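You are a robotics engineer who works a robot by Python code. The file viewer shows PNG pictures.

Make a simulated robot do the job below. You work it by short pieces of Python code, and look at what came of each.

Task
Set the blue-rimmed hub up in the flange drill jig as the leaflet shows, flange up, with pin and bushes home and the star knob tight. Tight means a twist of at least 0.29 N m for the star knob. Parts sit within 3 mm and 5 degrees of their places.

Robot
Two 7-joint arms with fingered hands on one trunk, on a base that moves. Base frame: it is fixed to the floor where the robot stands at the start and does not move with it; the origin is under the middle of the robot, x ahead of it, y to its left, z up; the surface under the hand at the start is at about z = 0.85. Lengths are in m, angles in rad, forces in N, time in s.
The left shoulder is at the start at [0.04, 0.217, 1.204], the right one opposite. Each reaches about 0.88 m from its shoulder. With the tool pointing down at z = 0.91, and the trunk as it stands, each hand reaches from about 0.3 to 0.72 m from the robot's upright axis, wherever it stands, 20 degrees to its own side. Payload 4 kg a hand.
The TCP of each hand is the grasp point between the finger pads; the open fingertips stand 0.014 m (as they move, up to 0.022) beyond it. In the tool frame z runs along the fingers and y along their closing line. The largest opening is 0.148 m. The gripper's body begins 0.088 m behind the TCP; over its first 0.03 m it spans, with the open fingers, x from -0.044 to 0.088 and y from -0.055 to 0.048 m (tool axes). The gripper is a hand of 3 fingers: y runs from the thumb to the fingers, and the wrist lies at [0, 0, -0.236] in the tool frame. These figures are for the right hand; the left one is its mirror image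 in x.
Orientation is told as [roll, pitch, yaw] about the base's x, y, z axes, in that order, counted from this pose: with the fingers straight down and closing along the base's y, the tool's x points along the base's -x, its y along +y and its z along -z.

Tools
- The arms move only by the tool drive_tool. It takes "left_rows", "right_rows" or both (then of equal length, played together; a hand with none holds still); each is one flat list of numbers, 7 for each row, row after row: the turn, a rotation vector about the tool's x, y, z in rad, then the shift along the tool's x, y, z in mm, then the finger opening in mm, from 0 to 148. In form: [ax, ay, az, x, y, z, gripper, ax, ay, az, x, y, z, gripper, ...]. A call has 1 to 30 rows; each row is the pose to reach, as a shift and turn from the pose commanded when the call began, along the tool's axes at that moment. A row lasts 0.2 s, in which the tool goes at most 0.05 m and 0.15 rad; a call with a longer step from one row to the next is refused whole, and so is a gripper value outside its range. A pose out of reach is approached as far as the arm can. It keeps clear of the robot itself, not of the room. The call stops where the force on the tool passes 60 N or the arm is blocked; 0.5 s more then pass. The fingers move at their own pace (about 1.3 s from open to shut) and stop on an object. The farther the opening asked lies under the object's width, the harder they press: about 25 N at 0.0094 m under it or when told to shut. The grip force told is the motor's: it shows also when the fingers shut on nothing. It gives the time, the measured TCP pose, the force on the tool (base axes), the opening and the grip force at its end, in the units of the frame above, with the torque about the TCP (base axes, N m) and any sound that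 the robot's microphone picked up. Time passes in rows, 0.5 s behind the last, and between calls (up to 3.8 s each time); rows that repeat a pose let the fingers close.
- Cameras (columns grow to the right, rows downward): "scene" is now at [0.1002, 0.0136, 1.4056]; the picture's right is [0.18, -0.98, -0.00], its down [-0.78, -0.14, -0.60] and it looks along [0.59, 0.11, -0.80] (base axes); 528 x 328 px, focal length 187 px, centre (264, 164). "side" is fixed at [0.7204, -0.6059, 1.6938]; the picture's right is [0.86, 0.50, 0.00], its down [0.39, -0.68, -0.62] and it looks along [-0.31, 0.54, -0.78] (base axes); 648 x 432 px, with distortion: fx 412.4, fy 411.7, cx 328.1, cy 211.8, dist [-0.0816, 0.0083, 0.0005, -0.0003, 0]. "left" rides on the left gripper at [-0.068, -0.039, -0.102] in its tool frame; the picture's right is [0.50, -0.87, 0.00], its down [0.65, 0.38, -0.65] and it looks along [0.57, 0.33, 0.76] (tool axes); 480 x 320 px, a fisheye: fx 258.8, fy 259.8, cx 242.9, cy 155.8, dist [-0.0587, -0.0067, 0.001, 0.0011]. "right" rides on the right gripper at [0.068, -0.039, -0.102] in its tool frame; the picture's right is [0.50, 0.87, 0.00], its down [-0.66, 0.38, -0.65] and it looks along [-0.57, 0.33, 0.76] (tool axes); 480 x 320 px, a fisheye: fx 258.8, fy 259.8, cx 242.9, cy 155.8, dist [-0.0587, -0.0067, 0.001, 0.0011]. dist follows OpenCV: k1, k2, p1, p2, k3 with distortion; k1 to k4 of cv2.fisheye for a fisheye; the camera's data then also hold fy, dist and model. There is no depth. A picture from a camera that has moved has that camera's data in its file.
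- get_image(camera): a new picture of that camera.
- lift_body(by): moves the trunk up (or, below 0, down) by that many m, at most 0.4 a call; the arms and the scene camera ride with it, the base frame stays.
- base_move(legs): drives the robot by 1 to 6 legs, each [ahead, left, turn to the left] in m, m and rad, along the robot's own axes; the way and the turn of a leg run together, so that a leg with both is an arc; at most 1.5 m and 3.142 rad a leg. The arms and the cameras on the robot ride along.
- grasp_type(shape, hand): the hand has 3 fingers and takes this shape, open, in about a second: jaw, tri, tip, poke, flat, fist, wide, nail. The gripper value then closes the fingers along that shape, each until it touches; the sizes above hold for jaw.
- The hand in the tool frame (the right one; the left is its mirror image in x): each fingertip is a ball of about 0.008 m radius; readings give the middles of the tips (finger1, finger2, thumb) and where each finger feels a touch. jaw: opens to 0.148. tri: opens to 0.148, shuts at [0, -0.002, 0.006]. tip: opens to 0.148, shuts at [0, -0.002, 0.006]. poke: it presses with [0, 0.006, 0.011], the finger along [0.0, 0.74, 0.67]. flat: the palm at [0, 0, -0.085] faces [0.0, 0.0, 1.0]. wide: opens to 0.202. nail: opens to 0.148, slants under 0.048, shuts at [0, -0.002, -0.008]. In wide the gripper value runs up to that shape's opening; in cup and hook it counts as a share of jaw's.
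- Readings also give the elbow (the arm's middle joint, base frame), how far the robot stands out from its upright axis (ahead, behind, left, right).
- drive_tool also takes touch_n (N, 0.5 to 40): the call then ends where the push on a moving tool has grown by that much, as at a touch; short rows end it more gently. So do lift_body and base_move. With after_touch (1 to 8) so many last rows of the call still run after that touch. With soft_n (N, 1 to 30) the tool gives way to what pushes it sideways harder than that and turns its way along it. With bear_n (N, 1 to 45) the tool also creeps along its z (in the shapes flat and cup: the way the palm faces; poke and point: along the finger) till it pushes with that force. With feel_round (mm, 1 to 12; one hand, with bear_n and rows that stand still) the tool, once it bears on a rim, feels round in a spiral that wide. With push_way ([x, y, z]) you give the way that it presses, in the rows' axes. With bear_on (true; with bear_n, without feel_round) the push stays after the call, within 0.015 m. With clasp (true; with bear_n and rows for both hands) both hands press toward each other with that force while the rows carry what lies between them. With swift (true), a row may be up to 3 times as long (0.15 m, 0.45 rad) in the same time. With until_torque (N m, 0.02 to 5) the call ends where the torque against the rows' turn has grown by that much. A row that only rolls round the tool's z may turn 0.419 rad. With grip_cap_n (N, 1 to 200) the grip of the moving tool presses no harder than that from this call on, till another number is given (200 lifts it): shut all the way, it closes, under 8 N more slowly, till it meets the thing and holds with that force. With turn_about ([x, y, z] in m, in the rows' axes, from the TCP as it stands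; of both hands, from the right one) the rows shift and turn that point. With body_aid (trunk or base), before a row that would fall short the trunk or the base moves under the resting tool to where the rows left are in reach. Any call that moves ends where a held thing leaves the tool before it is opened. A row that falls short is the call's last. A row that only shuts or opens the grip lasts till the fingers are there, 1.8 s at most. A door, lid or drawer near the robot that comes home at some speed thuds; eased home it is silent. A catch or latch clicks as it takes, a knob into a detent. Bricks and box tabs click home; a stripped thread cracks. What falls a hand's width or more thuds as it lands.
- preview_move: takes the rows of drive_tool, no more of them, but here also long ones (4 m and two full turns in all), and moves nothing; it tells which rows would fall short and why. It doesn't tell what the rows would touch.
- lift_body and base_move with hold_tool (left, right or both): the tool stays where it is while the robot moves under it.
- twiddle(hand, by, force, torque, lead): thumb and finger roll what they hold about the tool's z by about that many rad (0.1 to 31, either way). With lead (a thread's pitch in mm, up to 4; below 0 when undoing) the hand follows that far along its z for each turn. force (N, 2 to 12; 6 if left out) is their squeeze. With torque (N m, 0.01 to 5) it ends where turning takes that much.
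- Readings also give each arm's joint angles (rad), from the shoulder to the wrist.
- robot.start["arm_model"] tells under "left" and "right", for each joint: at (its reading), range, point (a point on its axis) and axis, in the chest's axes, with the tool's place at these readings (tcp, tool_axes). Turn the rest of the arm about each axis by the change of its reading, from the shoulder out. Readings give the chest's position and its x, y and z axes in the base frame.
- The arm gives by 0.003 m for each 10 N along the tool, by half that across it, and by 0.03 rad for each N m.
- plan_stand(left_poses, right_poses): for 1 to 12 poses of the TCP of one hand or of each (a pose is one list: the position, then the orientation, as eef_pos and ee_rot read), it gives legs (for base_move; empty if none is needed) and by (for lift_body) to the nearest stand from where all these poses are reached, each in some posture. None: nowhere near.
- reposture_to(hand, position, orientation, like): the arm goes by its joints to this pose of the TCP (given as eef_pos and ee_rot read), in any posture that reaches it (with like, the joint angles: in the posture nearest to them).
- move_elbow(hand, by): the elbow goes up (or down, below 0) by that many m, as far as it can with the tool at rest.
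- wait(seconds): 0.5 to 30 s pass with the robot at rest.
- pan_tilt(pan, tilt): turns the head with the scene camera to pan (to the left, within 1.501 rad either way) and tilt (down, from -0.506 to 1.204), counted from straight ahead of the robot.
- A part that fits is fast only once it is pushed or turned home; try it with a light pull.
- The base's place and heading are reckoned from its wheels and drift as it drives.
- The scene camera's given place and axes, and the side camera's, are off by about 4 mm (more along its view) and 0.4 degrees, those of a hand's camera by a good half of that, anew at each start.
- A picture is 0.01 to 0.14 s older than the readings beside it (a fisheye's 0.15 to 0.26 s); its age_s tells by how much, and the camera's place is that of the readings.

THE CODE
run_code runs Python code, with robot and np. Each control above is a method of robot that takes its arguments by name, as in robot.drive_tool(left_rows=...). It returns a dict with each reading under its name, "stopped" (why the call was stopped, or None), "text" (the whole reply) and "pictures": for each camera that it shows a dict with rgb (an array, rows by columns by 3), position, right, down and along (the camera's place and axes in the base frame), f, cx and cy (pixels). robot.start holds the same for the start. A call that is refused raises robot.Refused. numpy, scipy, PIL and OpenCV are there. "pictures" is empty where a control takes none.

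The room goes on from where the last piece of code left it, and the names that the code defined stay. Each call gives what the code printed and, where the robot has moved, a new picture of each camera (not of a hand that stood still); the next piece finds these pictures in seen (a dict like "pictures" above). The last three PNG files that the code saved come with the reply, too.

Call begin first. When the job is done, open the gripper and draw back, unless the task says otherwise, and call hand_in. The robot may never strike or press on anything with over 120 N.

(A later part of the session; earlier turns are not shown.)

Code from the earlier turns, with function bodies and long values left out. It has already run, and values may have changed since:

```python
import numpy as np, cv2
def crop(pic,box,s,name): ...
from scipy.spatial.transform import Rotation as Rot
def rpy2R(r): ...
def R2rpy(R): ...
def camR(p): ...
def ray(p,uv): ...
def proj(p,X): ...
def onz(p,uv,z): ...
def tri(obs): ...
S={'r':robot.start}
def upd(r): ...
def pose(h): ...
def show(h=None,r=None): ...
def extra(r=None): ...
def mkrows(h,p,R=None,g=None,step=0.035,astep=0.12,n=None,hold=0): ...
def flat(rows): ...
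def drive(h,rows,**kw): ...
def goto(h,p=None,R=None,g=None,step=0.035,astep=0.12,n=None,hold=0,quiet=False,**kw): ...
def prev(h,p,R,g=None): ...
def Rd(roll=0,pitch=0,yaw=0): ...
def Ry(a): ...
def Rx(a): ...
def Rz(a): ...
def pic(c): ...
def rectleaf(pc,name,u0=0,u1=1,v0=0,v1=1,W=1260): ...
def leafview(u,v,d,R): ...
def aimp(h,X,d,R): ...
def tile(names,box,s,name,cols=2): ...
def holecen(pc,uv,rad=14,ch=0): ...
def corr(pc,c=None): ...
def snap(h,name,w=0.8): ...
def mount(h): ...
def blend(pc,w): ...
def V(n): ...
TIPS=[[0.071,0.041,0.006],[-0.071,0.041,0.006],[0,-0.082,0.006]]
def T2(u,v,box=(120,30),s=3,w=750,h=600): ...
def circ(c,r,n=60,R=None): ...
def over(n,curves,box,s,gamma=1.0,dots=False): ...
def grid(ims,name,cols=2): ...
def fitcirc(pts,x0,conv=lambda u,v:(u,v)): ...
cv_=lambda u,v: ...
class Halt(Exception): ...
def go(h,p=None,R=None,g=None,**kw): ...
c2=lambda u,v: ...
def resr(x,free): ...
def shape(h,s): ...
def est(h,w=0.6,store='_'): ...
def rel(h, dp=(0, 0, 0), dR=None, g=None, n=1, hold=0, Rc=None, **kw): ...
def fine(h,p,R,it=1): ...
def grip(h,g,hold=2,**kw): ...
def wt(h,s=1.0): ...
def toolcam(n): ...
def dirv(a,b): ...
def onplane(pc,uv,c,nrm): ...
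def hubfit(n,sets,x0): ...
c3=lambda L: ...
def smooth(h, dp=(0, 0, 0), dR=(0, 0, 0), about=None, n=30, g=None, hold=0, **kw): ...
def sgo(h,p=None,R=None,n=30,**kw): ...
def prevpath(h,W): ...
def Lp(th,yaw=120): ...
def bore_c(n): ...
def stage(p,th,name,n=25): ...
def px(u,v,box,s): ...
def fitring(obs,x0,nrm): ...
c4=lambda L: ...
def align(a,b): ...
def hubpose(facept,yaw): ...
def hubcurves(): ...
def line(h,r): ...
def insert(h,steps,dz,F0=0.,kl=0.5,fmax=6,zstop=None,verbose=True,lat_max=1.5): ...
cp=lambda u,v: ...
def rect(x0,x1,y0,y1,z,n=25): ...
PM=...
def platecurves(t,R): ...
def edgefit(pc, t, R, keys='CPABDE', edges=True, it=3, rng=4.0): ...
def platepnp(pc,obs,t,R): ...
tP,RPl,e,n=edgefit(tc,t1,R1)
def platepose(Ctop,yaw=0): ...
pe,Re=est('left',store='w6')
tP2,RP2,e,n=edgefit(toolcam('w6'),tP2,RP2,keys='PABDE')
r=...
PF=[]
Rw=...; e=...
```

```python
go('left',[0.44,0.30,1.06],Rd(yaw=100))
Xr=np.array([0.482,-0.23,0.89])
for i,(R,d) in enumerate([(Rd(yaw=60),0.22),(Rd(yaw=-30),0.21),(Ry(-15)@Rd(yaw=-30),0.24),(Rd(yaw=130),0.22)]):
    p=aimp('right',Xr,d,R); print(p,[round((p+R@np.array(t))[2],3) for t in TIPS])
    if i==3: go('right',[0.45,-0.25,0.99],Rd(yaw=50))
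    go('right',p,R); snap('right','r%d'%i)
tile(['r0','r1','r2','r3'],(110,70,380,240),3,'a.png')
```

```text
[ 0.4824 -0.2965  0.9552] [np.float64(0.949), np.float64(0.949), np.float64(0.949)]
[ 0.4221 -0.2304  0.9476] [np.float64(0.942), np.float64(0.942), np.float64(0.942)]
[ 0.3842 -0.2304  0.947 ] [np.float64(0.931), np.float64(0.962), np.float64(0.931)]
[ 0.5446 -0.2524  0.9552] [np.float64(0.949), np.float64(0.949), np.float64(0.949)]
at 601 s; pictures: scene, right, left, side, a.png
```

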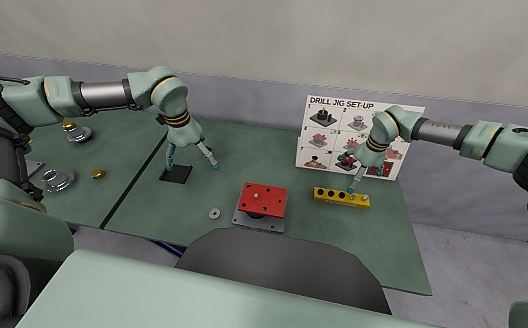

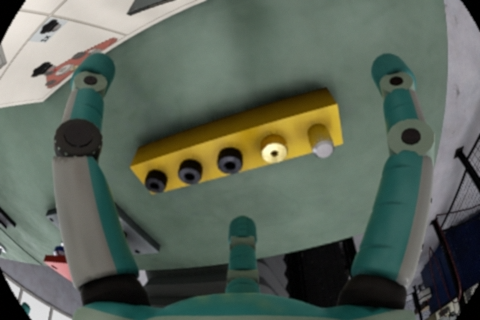

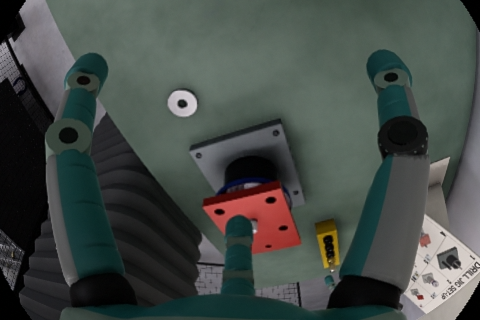

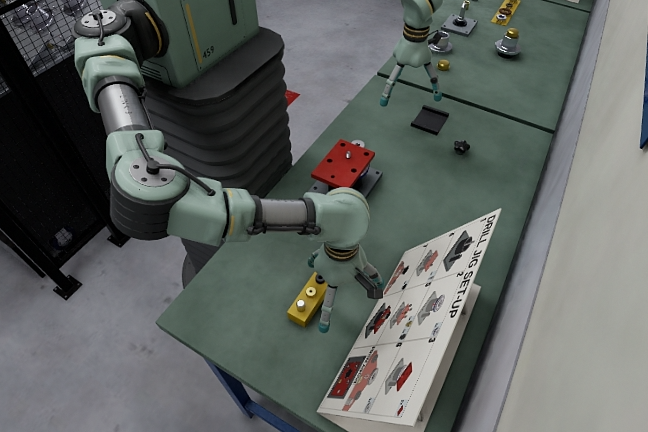

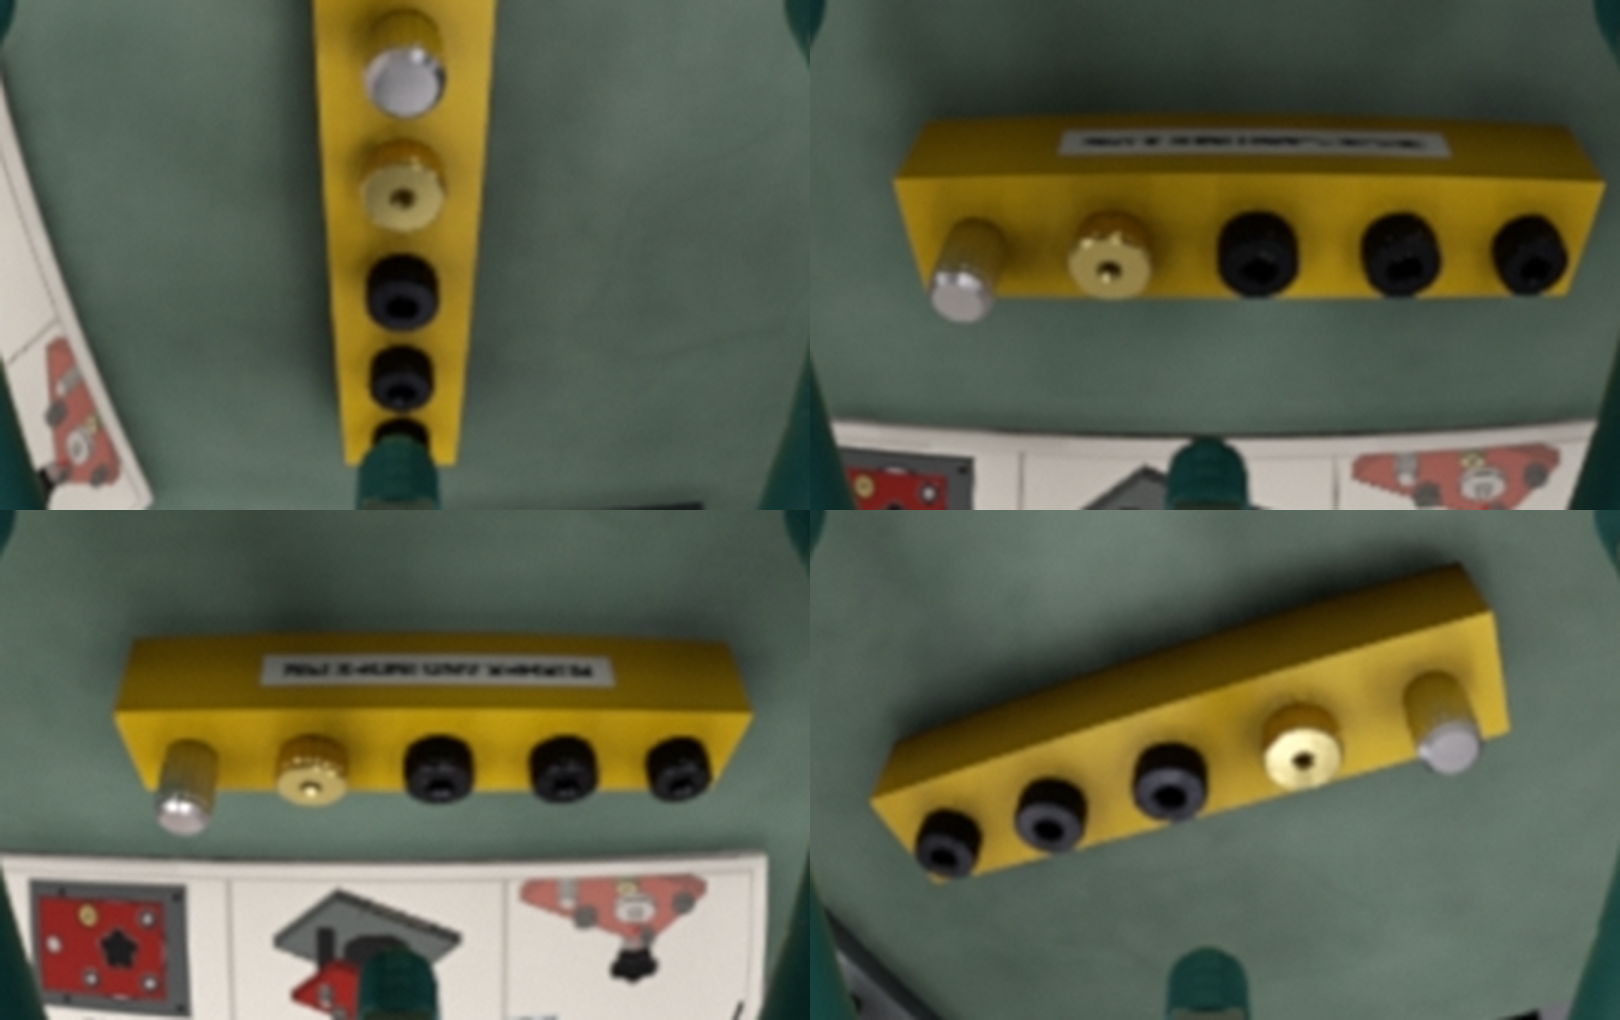

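```python
cr=lambda u,v:T2(u,v,(110,70),3,810,510)
RK={}
for k,L in dict(pin=[('r0',405,84),('r1',961,298),('r2',183,818),('r3',1450,748)],brass=[('r0',402,198),('r1',1109,269),('r2',311,786),('r3',1303,760)],
 b1=[('r0',402,305),('r1',1257,269),('r2',439,785),('r3',1170,795)],b2=[('r0',401,389),('r1',1403,268),('r2',565,785),('r3',1049,829)],b3=[('r1',1534,267),('r2',681,785),('r3',944,857)],
 c1=[('r1',895,180),('r2',115,712),('r3',1509,731)],c2=[('r1',1606,181),('r2',752,713),('r3',936,885)],c3=[('r0',345,463),('r1',1568,293),('r2',712,791),('r3',870,800)]).items():
    RK[k],e=tri([(V(n),cr(u,v)) for n,u,v in L]); print(k,RK[k],e)
cv=[circ(RK['pin'],0.008,16),circ([*RK['pin'][:2],0.880],0.008,16)]+[circ(RK[k],0.010,16) for k in ['brass','b1','b2','b3']]+[circ([*RK[k][:2],0.880],0.010,16) for k in ['brass','b1']]
grid([over('r1',cv,(140,120,370,190),7,0.6),over('r2',cv,(140,120,370,190),7,0.6)],'a.png',1)
go('right',[0.50,-0.26,0.99],Rd(yaw=90))
```

```text
pin [ 0.4803 -0.2968  0.9079] [0.6, 0.4, 0.9, 0.8]
brass [ 0.4803 -0.2572  0.8964] [1.0, 0.8, 0.9, 0.9]
b1 [ 0.4805 -0.2177  0.8959] [0.7, 0.7, 0.8, 0.9]
b2 [ 0.4805 -0.1778  0.8958] [0.3, 0.5, 0.6, 0.9]
b3 [ 0.4805 -0.1377  0.8958] [0.6, 0.6, 0.9]
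c1 [ 0.458  -0.3189  0.8834] [0.2, 0.2, 0.3]
c2 [ 0.4581 -0.1153  0.8834] [0.5, 1.1, 1.1]
c3 [ 0.5025 -0.1153  0.8837] [0.5, 1.0, 0.6, 0.4]
at 603 s; pictures: scene, right, side, a.png
```

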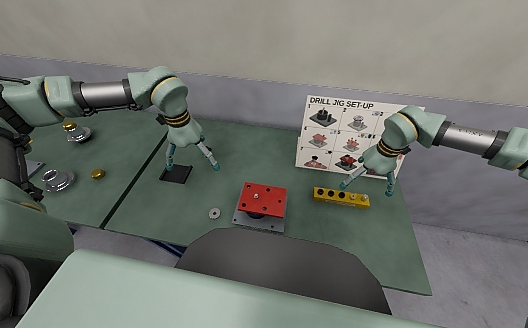

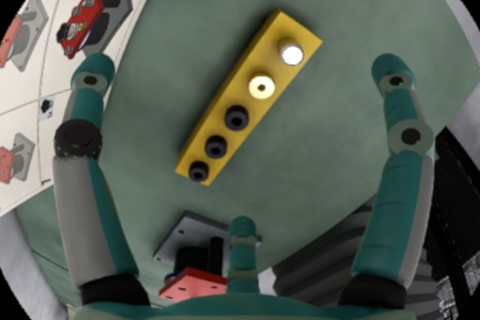

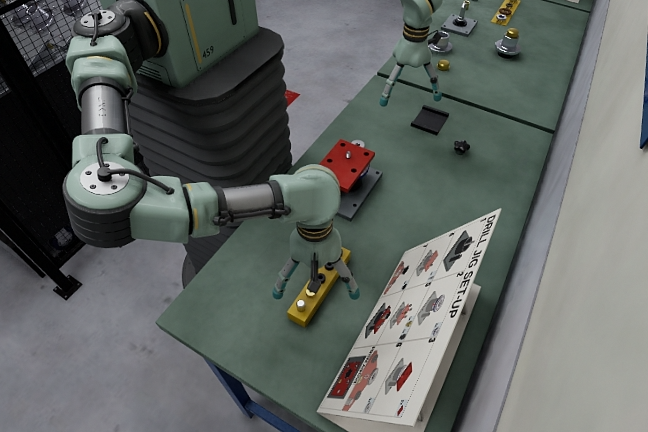

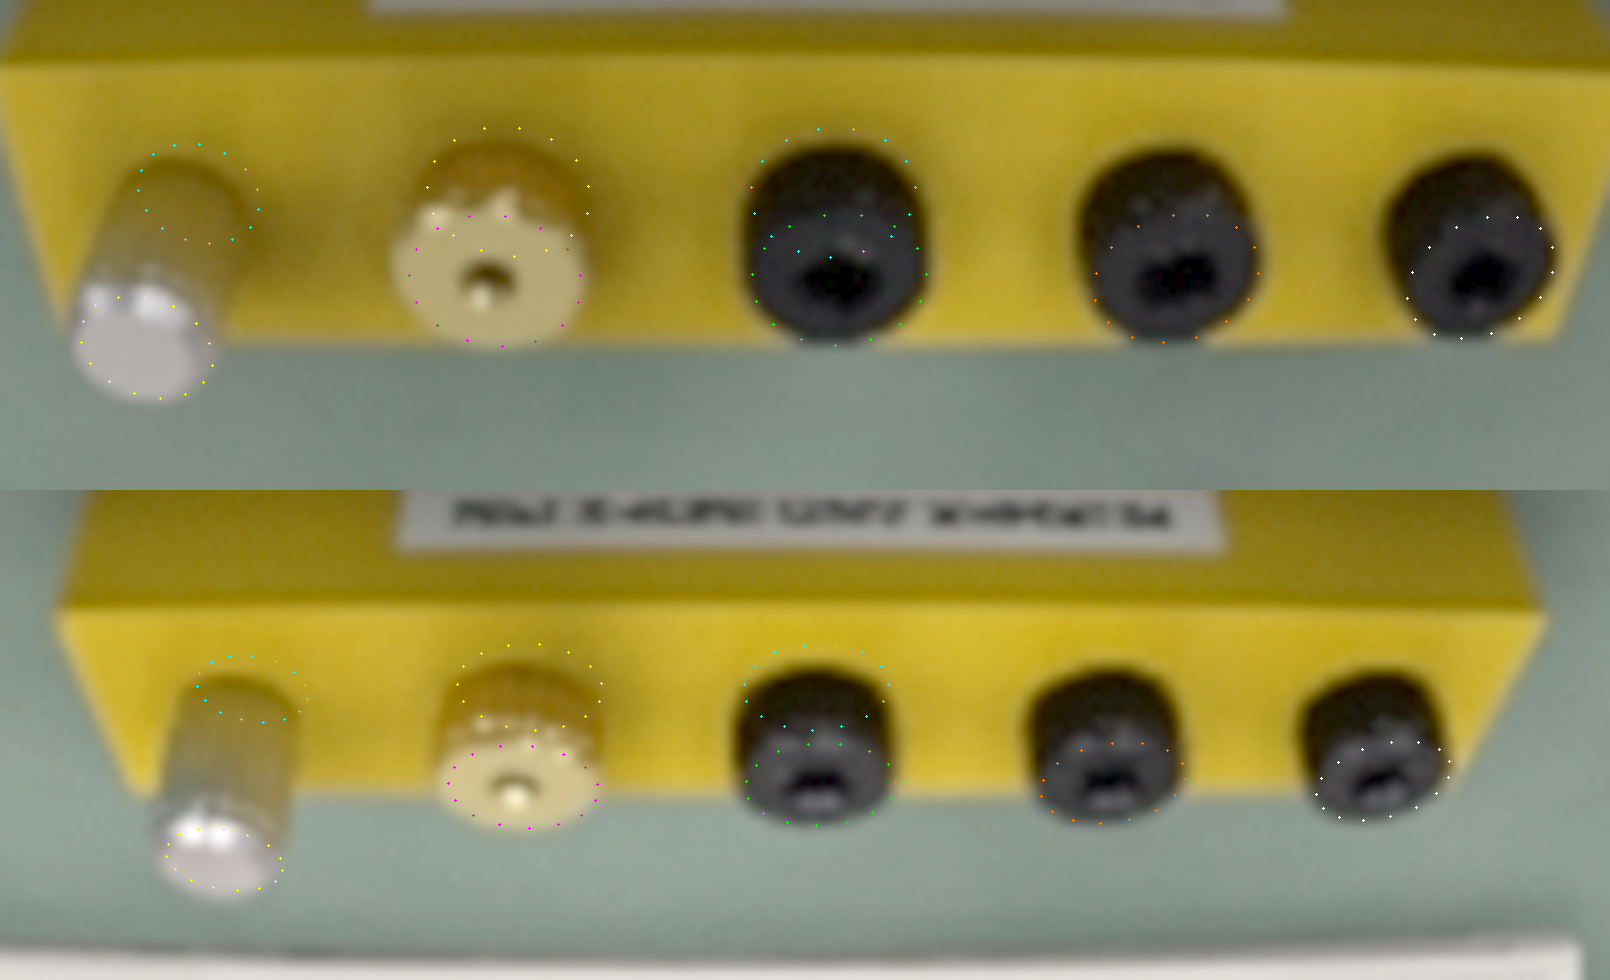

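```python
def tipmean(h,n=4):
    L=[];T=[]
    for i in range(n):
        r=upd(robot.wait(seconds=0.5)); L.append(r[h+'_fingertips']); 
        t=r.get(h+'_touch')
        if t and all(x is not None for x in t): T.append(t)
    return np.mean(L,0),(np.mean(T,0) if T else None)
def circum(P_):
    A=2*(P_[1:,:2]-P_[0,:2]); b=(P_[1:,:2]**2).sum(1)-(P_[0,:2]**2).sum(); c=np.linalg.solve(A,b); return c,np.linalg.norm(P_[0,:2]-c)
def approach(h,xy,z,R,g,z0=None,tol=0.0007):
    z0=z0 or z+0.035
    go(h,[*xy,z0],R,g=g,hold=2); pe,Re=est(h)
    rel(h,np.array([*xy,z0])-pe,Rot.from_matrix(R@Re.T).as_rotvec()); pe,Re=est(h)
    r=rel(h,np.array([*xy,z])-pe,Rot.from_matrix(R@Re.T).as_rotvec(),n=8,touch_n=3)
    if r['stopped']: line(h,r); raise Halt('touch')
    for i in range(3):
        pe,Re=est(h,store='_a'); e=np.array([*xy,z])-pe
        if np.linalg.norm(e[:2])<tol and abs(e[2])<0.001: break
        if i<2: rel(h,e*0.7)
    print('approach err mm',-e*1000,np.degrees(Rot.from_matrix(Re@R.T).as_rotvec())); return pe,Re
pe,Re=approach('right',[0.4803,-0.2972],0.905,Rd(yaw=120),34)
grip('right',22); grip('right',6,grip_cap_n=14); snap('right','p0')
tp,tt=tipmean('right'); print(circum(tp),None if tt is None else circum(tt))
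```

```text
approach err mm [ 0.0861 -0.0107  0.6354] [ 0.0947 -0.0835  0.1558]
right p [0.4801, -0.2974, 0.9054] rpy [-0.002, 0.0, 2.097] F [-0.1, 0.7, -0.2] T [0.0, 0.02, -0.03] w 0.023 gf 0.1 q [1.405, 0.845, -1.937, 1.676, -2.112, 1.286, 0.012]
  tips [[0.0165, 0.0095, 0.0045], [-0.0159, 0.0084, 0.0053], [0.0004, -0.0202, 0.0058]]
  | left_mean force: [0.11, -0.07, -0.05]
  | right_mean force: [-0.14, -0.21, 0.12]
  | right joints allow a turn about the tool's z of: [3.491, -3.142]
  | stops so far: 1
right p [0.4804, -0.2975, 0.9051] rpy [-0.002, 0.0, 2.097] F [1.0, -0.1, -0.3] T [-0.02, 0.02, -0.01] w 0.0145 gf 10.0 q [1.405, 0.845, -1.937, 1.676, -2.112, 1.286, 0.012]
  tips [[0.013, 0.0086, 0.0048], [-0.0121, 0.0063, 0.0049], [-0.0001, -0.0136, 0.0058]]
  | left_mean force: [-0.19, -0.2, 0.18]
  | right_mean force: [0.14, 0.0, 0.22]
  | right_touch: [[0.0081, 0.0047, 0.0046], [-0.0079, 0.0046, 0.0045], [0.0007, -0.0078, 0.0062]]
  | right joints allow a turn about the tool's z of: [3.491, -3.142]
  | stops so far: 1
(array([0.0011, 0.0007]), np.float64(0.014322100245527313)) (array([-0.0003,  0.0011]), np.float64(0.008778583457117699))
at 615 s; pictures: scene, right, side
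```

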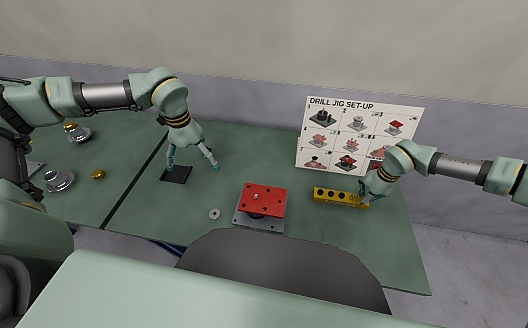

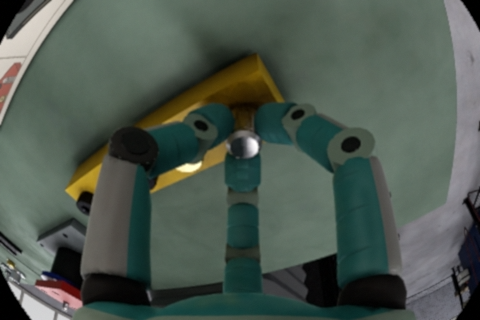

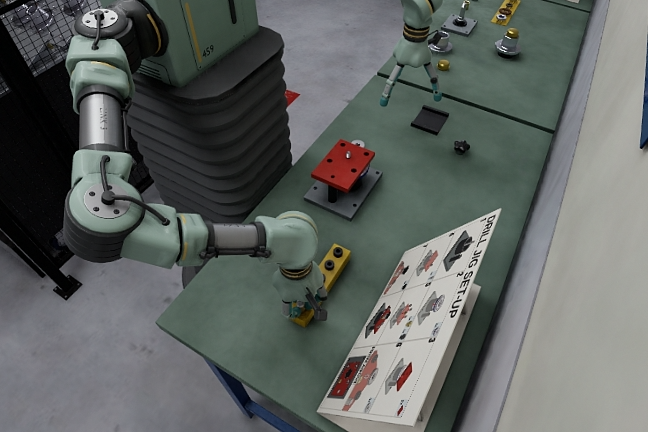

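```python
r=rel('right',[0,0,0.04],n=16,touch_n=5); line('right',r)
if r['stopped']: raise Halt('pull')
go('right',[0.47,-0.25,1.03],Rd(yaw=120)); 
PPOS=np.array([0.3803,0.0114])
go('right',[*PPOS,1.025],Rd(yaw=60)); line('right',S['r'])
# left camera looks along -y over the plate
RLV=Lp(33); pl=aimp('left',[0.38,0.0114,0.985],0.27,RLV); print(pl,[pl+RLV@np.array(t) for t in TIPS])
```

```text
[0.4807, -0.2982, 0.9454] F [-0.1, -0.1, -0.3] T [0.03, 0.01, 0.0] w 0.0144 gf 13.8 [[0.0081, 0.0048, 0.0049], [-0.0075, 0.0055, 0.0054], [0.0, -0.0082, 0.005]] 
[0.3833, 0.0119, 1.0238] F [-0.3, -0.7, -1.7] T [0.04, 0.01, 0.02] w 0.0144 gf 13.6 [[0.0078, 0.0057, 0.0049], [-0.0072, 0.0053, 0.0047], [-0.0004, -0.0084, 0.0055]] 
[0.3804 0.151  1.0174] [array([0.3804, 0.079 , 1.057 ]), array([0.3094, 0.1821, 0.99  ]), array([0.4515, 0.1821, 0.99  ])]
at 622 s; pictures: scene, right, side
```

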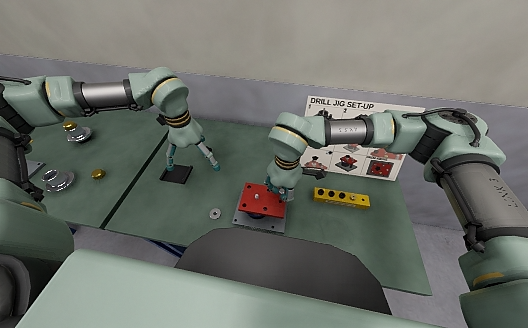

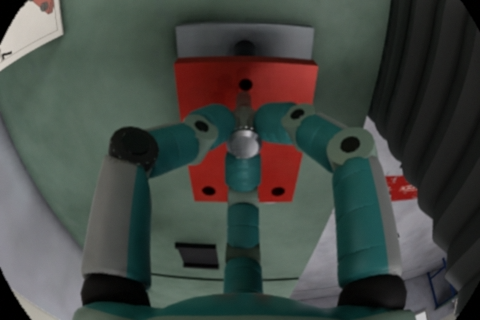

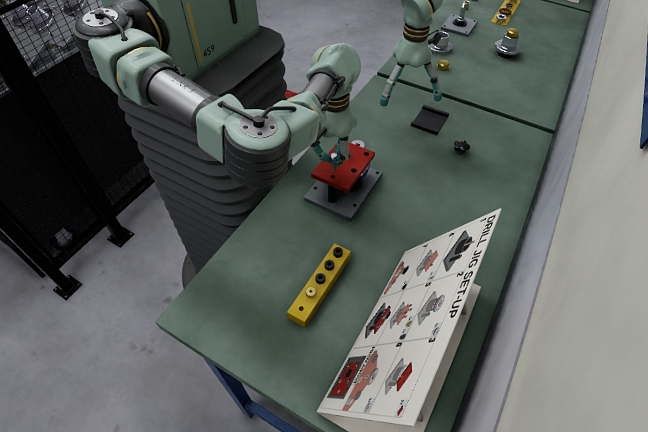

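```python
RLV=Rz(-55)@Lp(28); pl=aimp('left',[0.38,0.02,0.975],0.30,RLV); print(pl,[pl+RLV@np.array(t) for t in TIPS])
prevpath('left',[([0.52,0.22,1.06],Rz(-40)@Lp(15)),(pl,RLV)])
go('left',[0.52,0.22,1.06],Rz(-40)@Lp(15)); go('left',pl,RLV); show('left'); print(S['r']['left_elbow'])
fine('right',[*PPOS,1.02],Rd(yaw=60)); pe,Re=est('right',store='p1'); snap('left','p2',0)
def pincurves(pe,Re): return [circ(pe+Re@[0,0,z],r,16,Re) for z,r in [(-0.003,0.0085),(0.0215,0.0085),(0.0515,0.005)]]+[circ([*PPOS,0.955],0.005,16)]
cv=pincurves(pe,Re)
grid([over('p1',cv,(205,75,285,165),9,0.6),over('p2',cv,(200,135,280,225),9,0.6)],'a.png',2)
```

```text
[0.5149 0.1139 1.0303] [array([0.4533, 0.0708, 1.0635]), array([0.5015, 0.1912, 1.0057]), array([0.583 , 0.0749, 1.0057])]
every row is in reach
left fingertips at the last pose, as now bent (base frame): [[0.503, 0.19, 1.008], [0.455, 0.069, 1.066], [0.584, 0.074, 1.008]]
left p [0.5145, 0.1151, 1.0267] rpy [0.261, 0.42, 1.19] F [0.8, 0.4, 0.0] T [0.0, 0.02, 0.02] w 0.1481 gf 0.0 q [1.482, 0.442, -1.709, 1.203, -1.663, 1.792, -0.297]
[0.3804, 0.347, 1.2958]
right fine err mm [0.4028 0.0615 0.0731] deg [-0.1104  0.0717 -0.3507]
at 627 s; pictures: scene, right, left, side, a.png
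```

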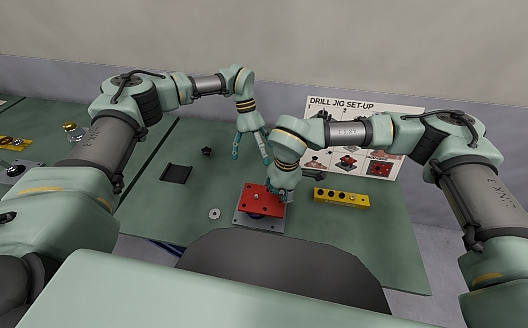

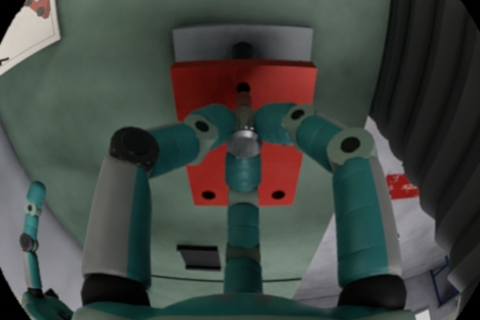

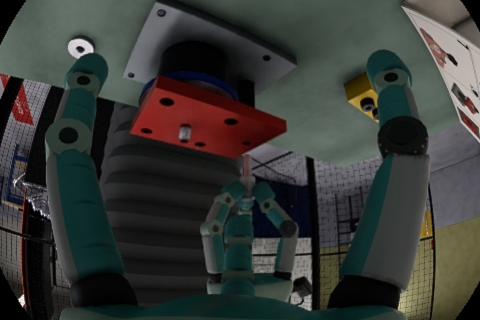

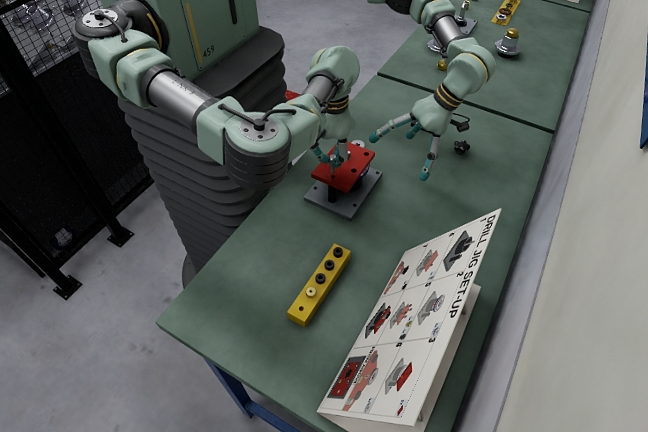

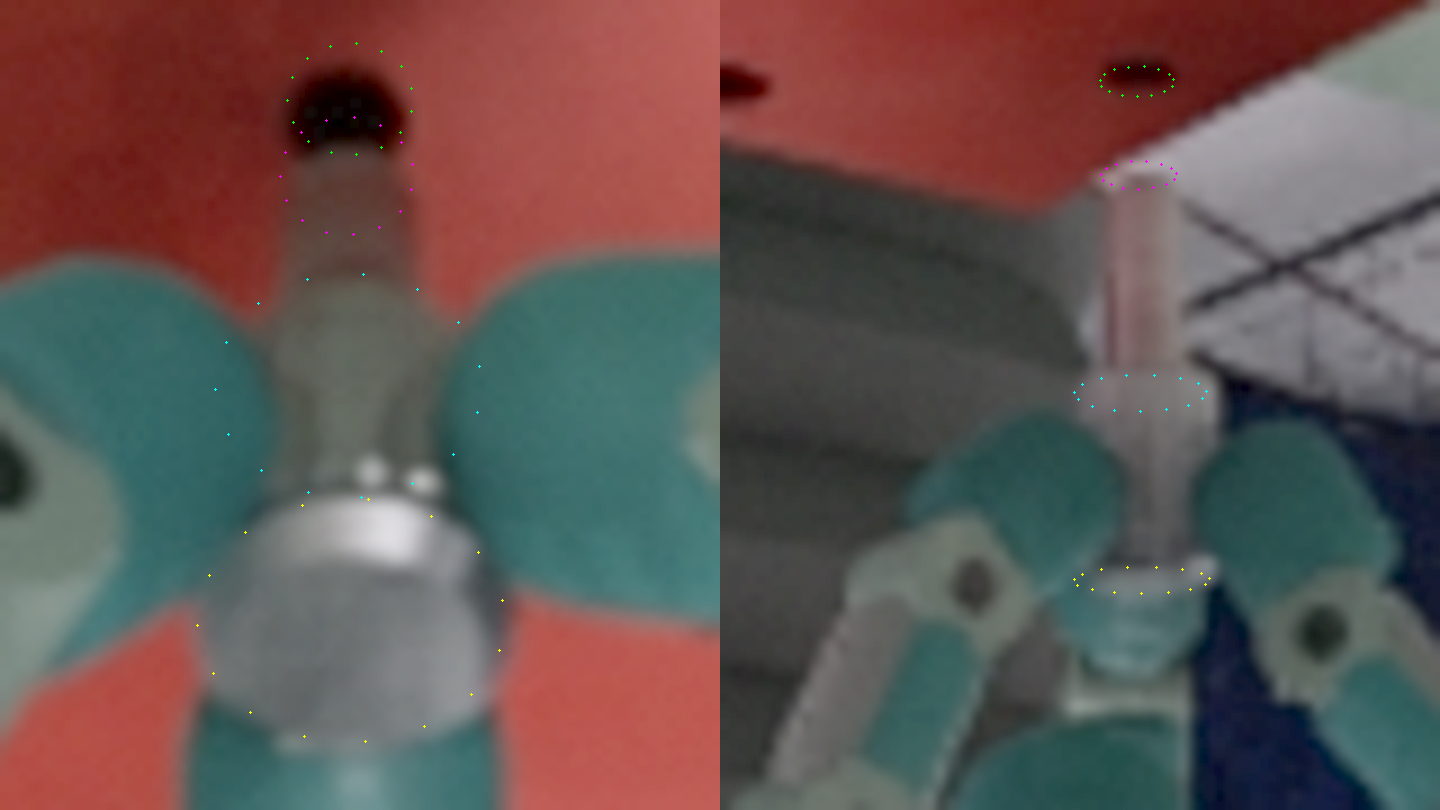

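```python
r=rel('right',[0,0,-0.010],n=6,touch_n=2); line('right',r); wt('right',0.5)
print(insert('right',12,0.0015,F0=-0.5,kl=0.5,fmax=3.5,zstop=0.97))
pe,Re=est('right',store='p3'); snap('left','p4',0); cv=pincurves(pe,Re); print(pe)
grid([over('p3',cv,(205,75,285,165),9,0.6),over('p4',cv,(200,120,280,210),9,0.6)],'a.png',2)
```

```text
[0.3812, 0.0102, 1.0086] F [-0.7, -0.3, -0.5] T [0.02, -0.03, -0.02] w 0.0144 gf 13.5 [[0.0083, 0.0049, 0.0049], [-0.0081, 0.0043, 0.0048], [0.0003, -0.0079, 0.0044]] 
right p [0.3812, 0.01, 1.0084] meanF [0.24, 0.11, -0.42] T [0.0, 0.01, -0.04] w 0.0144 gf 13.8
[0.3808, 0.0099, 1.0085] F [-0.11, -0.1, -0.65] T [0.01, -0.02, 0.05] w 0.0144 gf 14.2 [[0.0086, 0.0045, 0.0046], [-0.0083, 0.0055, 0.0051], [-0.0006, -0.0072, 0.005]] 
[0.3815, 0.0098, 1.006] F [0.17, -0.03, -0.74] T [0.01, -0.01, 0.02] w 0.0144 gf 14.6 [[0.0082, 0.005, 0.0049], [-0.0086, 0.0044, 0.0045], [0.0007, -0.0091, 0.0044]] 
[0.3817, 0.01, 1.0044] F [-0.27, -0.21, -0.45] T [0.0, -0.01, -0.01] w 0.0144 gf 13.9 [[0.0081, 0.0054, 0.0057], [-0.0085, 0.0053, 0.0053], [0.0005, -0.0077, 0.0048]] 
[0.3822, 0.0102, 1.0042] F [0.18, 0.11, 0.02] T [0.01, 0.02, -0.02] w 0.0144 gf 14.0 [[0.0084, 0.0047, 0.0056], [-0.0079, 0.0052, 0.0047], [-0.0001, -0.0083, 0.0051]] 
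[0.3818, 0.0113, 1.0028] F [0.04, 0.77, 0.22] T [0.07, 0.0, 0.0] w 0.0144 gf 13.9 [[0.0083, 0.0044, 0.0042], [-0.0087, 0.0053, 0.0041], [0.0003, -0.0076, 0.0045]] 
[0.3815, 0.0112, 0.9989] F [0.08, 0.47, -0.57] T [0.03, -0.04, -0.03] w 0.0142 gf 13.9 [[0.0079, 0.0051, 0.0048], [-0.0077, 0.0051, 0.0047], [-0.0009, -0.0079, 0.0054]] 
[0.3812, 0.0108, 0.9983] F [-0.05, 0.57, -0.41] T [0.01, 0.02, 0.01] w 0.0143 gf 14.5 [[0.0077, 0.0051, 0.0051], [-0.0079, 0.0056, 0.0049], [0.001, -0.008, 0.005]] 
[0.3824, 0.0112, 0.9966] F [-0.15, 0.15, -0.7] T [0.02, 0.02, 0.01] w 0.0143 gf 13.6 [[0.0089, 0.005, 0.0053], [-0.008, 0.0046, 0.0051], [-0.0002, -0.0078, 0.0055]] 
[0.3806, 0.0113, 0.9954] F [-0.05, 0.92, -0.44] T [-0.02, -0.03, -0.01] w 0.0142 gf 14.2 [[0.0074, 0.0054, 0.0055], [-0.009, 0.0049, 0.0045], [0.0005, -0.0085, 0.0053]] 
[0.3817, 0.0113, 0.9945] F [-0.29, -0.2, -0.72] T [0.05, 0.0, 0.0] w 0.0143 gf 14.4 [[0.0086, 0.0049, 0.0051], [-0.0085, 0.0055, 0.0048], [0.0, -0.008, 0.0057]] 
[0.3807, 0.0115, 0.9913] F [0.21, 0.39, -0.87] T [0.02, 0.0, 0.03] w 0.0143 gf 13.4 [[0.0076, 0.0052, 0.005], [-0.0079, 0.0055, 0.0052], [0.0004, -0.0072, 0.0041]] 
[0.3816, 0.0119, 0.9901] F [-0.12, 0.19, -0.56] T [0.0, 0.0, 0.04] w 0.0143 gf 13.4 [[0.0083, 0.0055, 0.005], [-0.0086, 0.0052, 0.0041], [0.0, -0.0079, 0.005]] 
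steps
[0.3814 0.0118 0.9904]
at 649 s; pictures: scene, right, side, a.png
```

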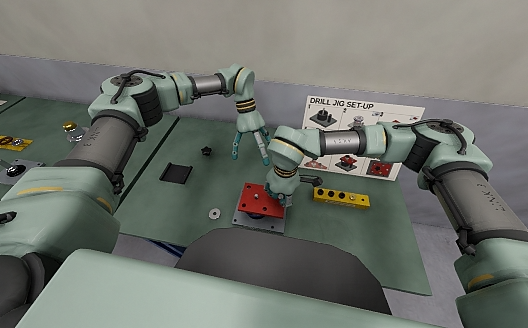

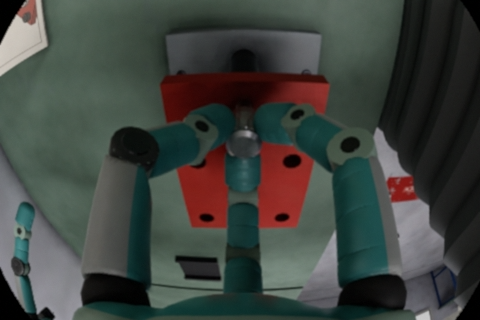

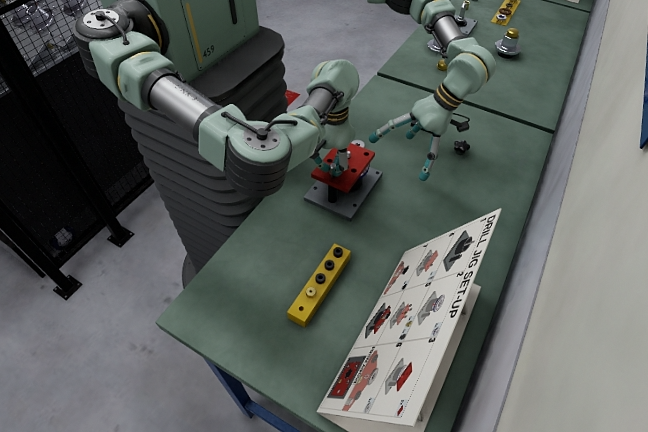

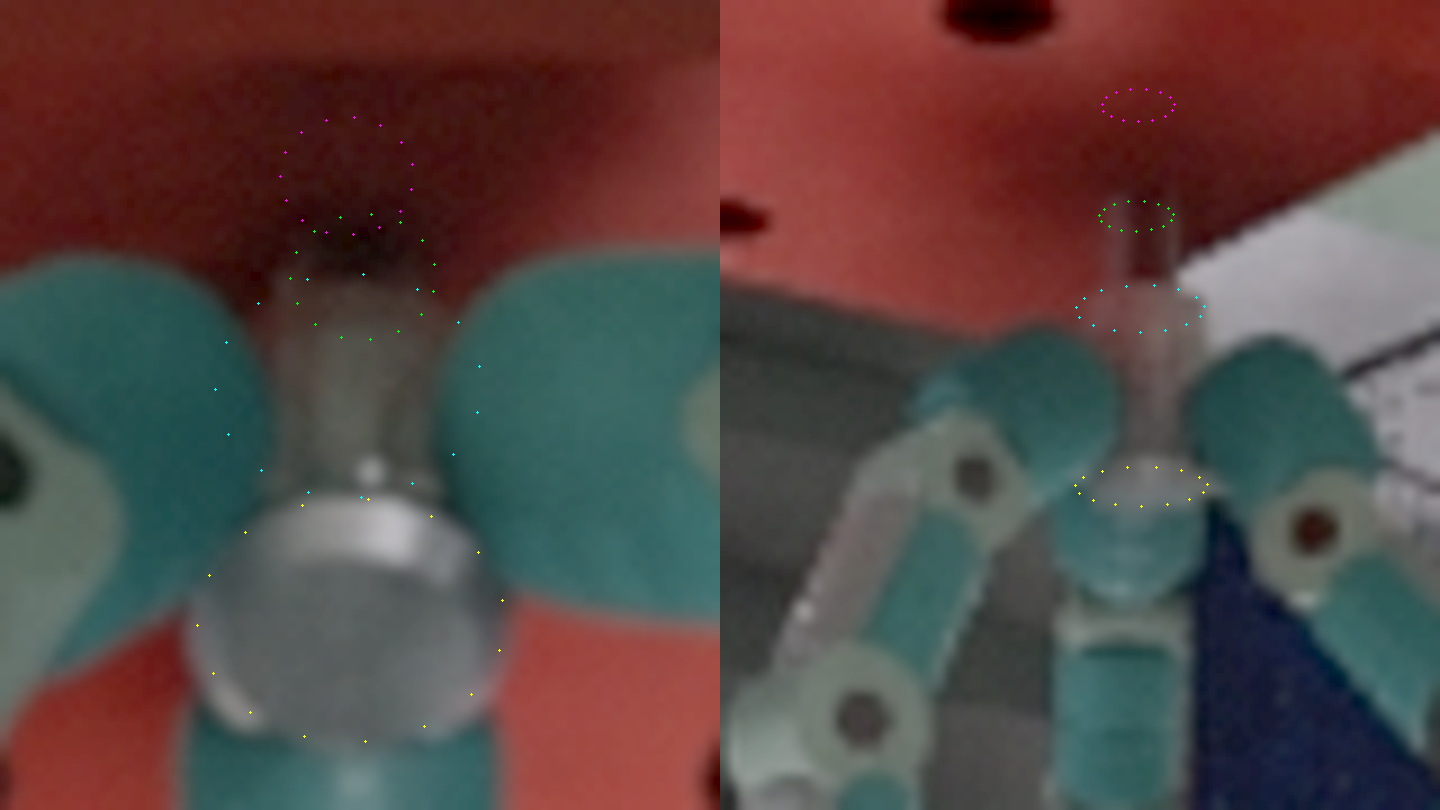

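```python
print(insert('right',14,0.0015,F0=-0.5,kl=0.5,fmax=5,zstop=0.97))
pe,Re=est('right',store='p3'); snap('left','p4',0); cv=pincurves(pe,Re); print(pe); extra()
grid([over('p3',cv,(205,75,285,165),9,0.6),over('p4',cv,(200,120,280,210),9,0.6)],'a.png',2)
```

```text
[0.3814, 0.0116, 0.9896] F [-0.18, 0.24, -0.77] T [0.0, 0.01, -0.02] w 0.0143 gf 14.2 [[0.0078, 0.005, 0.0049], [-0.0086, 0.0044, 0.0052], [-0.0004, -0.008, 0.005]] 
[0.3821, 0.0107, 0.9888] F [-0.65, 0.22, -0.29] T [-0.01, 0.02, 0.01] w 0.0143 gf 14.0 [[0.008, 0.0054, 0.0045], [-0.0078, 0.0047, 0.0049], [0.0004, -0.0085, 0.0053]] 
[0.381, 0.0116, 0.9875] F [-0.08, 0.02, -0.57] T [-0.02, -0.02, 0.0] w 0.0143 gf 14.0 [[0.0086, 0.0054, 0.005], [-0.0078, 0.0048, 0.0055], [0.0004, -0.008, 0.0053]] 
[0.3824, 0.0115, 0.9856] F [-0.34, 0.55, -0.38] T [0.01, -0.02, 0.0] w 0.0143 gf 14.4 [[0.0084, 0.0055, 0.0043], [-0.0075, 0.0049, 0.0051], [0.0001, -0.0079, 0.0045]] 
[0.3803, 0.0123, 0.984] F [0.28, 0.11, -0.55] T [0.02, 0.01, -0.03] w 0.0143 gf 13.8 [[0.0086, 0.0048, 0.0051], [-0.008, 0.0053, 0.0042], [-0.0002, -0.0077, 0.0059]] 
[0.3793, 0.0126, 0.9828] F [0.52, -0.72, -0.32] T [-0.03, -0.03, -0.02] w 0.0144 gf 13.9 [[0.0076, 0.0048, 0.0052], [-0.0081, 0.0048, 0.0058], [0.0002, -0.0078, 0.0044]] 
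[0.3814, 0.0115, 0.9818] F [0.07, 0.27, -0.67] T [0.01, 0.02, -0.01] w 0.0144 gf 14.1 [[0.0078, 0.0052, 0.0053], [-0.0081, 0.0051, 0.0047], [-0.0001, -0.0079, 0.0051]] 
[0.3813, 0.011, 0.9796] F [-0.34, -0.26, -0.82] T [0.01, 0.02, -0.02] w 0.0145 gf 14.4 [[0.0078, 0.0047, 0.004], [-0.0081, 0.0056, 0.0053], [-0.0008, -0.0083, 0.005]] 
[0.3822, 0.012, 0.9793] F [-0.57, -0.1, -0.31] T [-0.02, 0.01, 0.0] w 0.0145 gf 13.7 [[0.0085, 0.0054, 0.0055], [-0.0082, 0.0047, 0.005], [0.0007, -0.0081, 0.0055]] 
[0.381, 0.0124, 0.9768] F [-0.54, -0.17, 0.08] T [-0.03, 0.01, 0.0] w 0.0145 gf 14.0 [[0.0078, 0.0048, 0.0048], [-0.0082, 0.0045, 0.0047], [-0.0004, -0.0077, 0.0047]] 
[0.3823, 0.0107, 0.9751] F [-1.16, 0.08, 4.18] T [0.01, 0.03, -0.02] w 0.0141 gf 13.9 [[0.0079, 0.0069, 0.005], [-0.0081, 0.0049, 0.0049], [-0.0001, -0.0075, 0.0049]] 
[0.3814, 0.0108, 0.9755] F [-0.07, -0.33, 4.74] T [0.01, 0.02, 0.01] w 0.0142 gf 14.3 [[0.008, 0.0063, 0.0053], [-0.0081, 0.0049, 0.0053], [-0.0004, -0.0082, 0.0052]] 
force
[0.381  0.0111 0.9757]
  | left_mean force: [-0.23, 0.06, 0.09]
  | right_mean force: [0.22, -1.12, 4.67]
  | right_touch: [[0.0081, 0.0063, 0.0049], [-0.0081, 0.0049, 0.0051], [-0.0007, -0.0081, 0.0049]]
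  | stops so far: 1
at 670 s; pictures: scene, right, side, a.png
```

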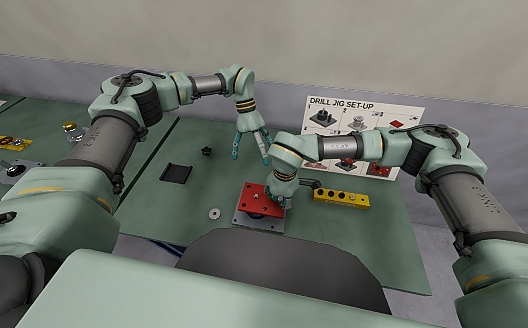

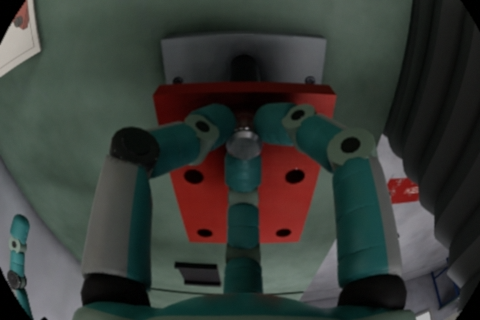

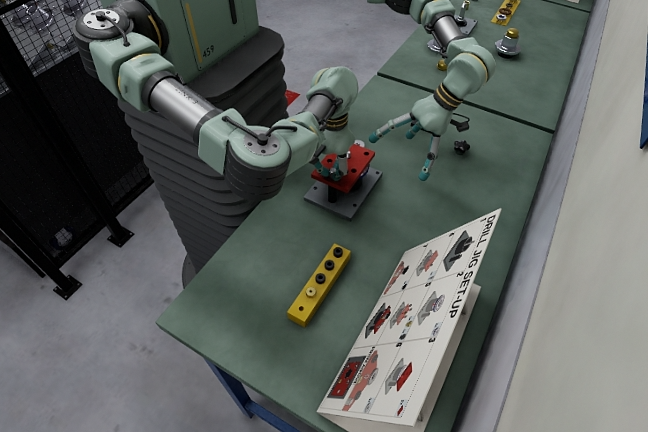

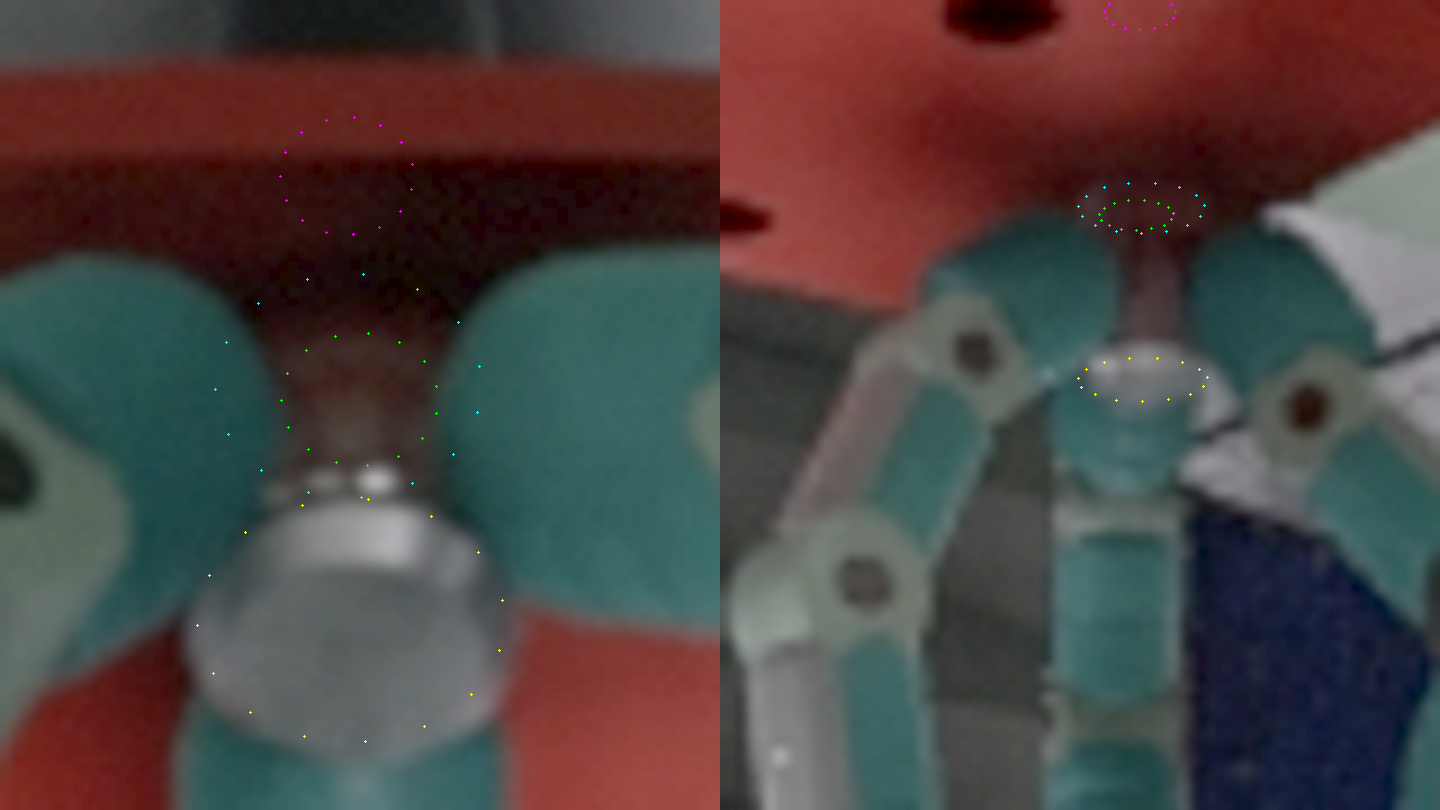

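```python
rel('right',[0,0,0.001],hold=1); rel('right',g=20,hold=2); r=rel('right',g=40,hold=2); line('right',r)
rel('right',[0,0,0.05],n=4,touch_n=3); line('right',S['r'])
RLV=Lp(25); pl=aimp('left',[0.38,0.092,0.965],0.33,RLV); print(pl,[pl+RLV@np.array(t) for t in TIPS])
go('left',[0.52,0.24,1.05],Rz(-30)@Lp(25)); go('left',pl,RLV)
PF=[]
for i,yaw in enumerate([60,130]):
    R=Rd(yaw=yaw); go('right',aimp('right',[0.38,0.08,0.955],0.21,R),R,g=120,hold=2); snap('right','y%d'%i)
    t,Rw,e,n=edgefit(V('y%d'%i),np.array([0.3806,0.092,0.955]),np.eye(3),keys='ABDE'); print(t,np.degrees(Rot.from_matrix(Rw).as_rotvec()),e,n,[ (t+Rw@PM[k]).round(4) for k in 'ABDE']); PF.append((t,Rw))
grid([over('y%d'%i,platecurves(*PF[i]),(130,50,350,230),4,0.7) for i in range(2)],'a.png',2)
```

```text
[0.3809, 0.0112, 0.9745] F [-0.01, 0.04, 0.14] T [-0.02, 0.0, 0.01] w 0.0406 gf 0.1 None 
[0.3805, 0.0123, 1.0251] F [0.0, -0.2, 0.6] T [0.01, -0.01, -0.03] w 0.0406 gf 0.1 None 
[0.3805 0.2808 1.0411] [array([0.3805, 0.204 , 1.0703]), array([0.3095, 0.3154, 1.0184]), array([0.4515, 0.3154, 1.0184])]
[0.3802 0.0934 0.9551] [-0.236   0.1458 -0.2404] 0.8754956293925749 80 [array([0.4151, 0.0583, 0.9551]), array([0.3451, 0.0586, 0.9553]), array([0.4154, 0.1283, 0.9548]), array([0.3454, 0.1286, 0.955 ])]
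[0.3803 0.0931 0.9543] [-0.3004 -0.4074 -0.3509] 0.9372097199898198 79 [array([0.4151, 0.0579, 0.9548]), array([0.3451, 0.0583, 0.9543]), array([0.4155, 0.1279, 0.9544]), array([0.3455, 0.1283, 0.9539])]
at 684 s; pictures: scene, right, left, side, a.png
```

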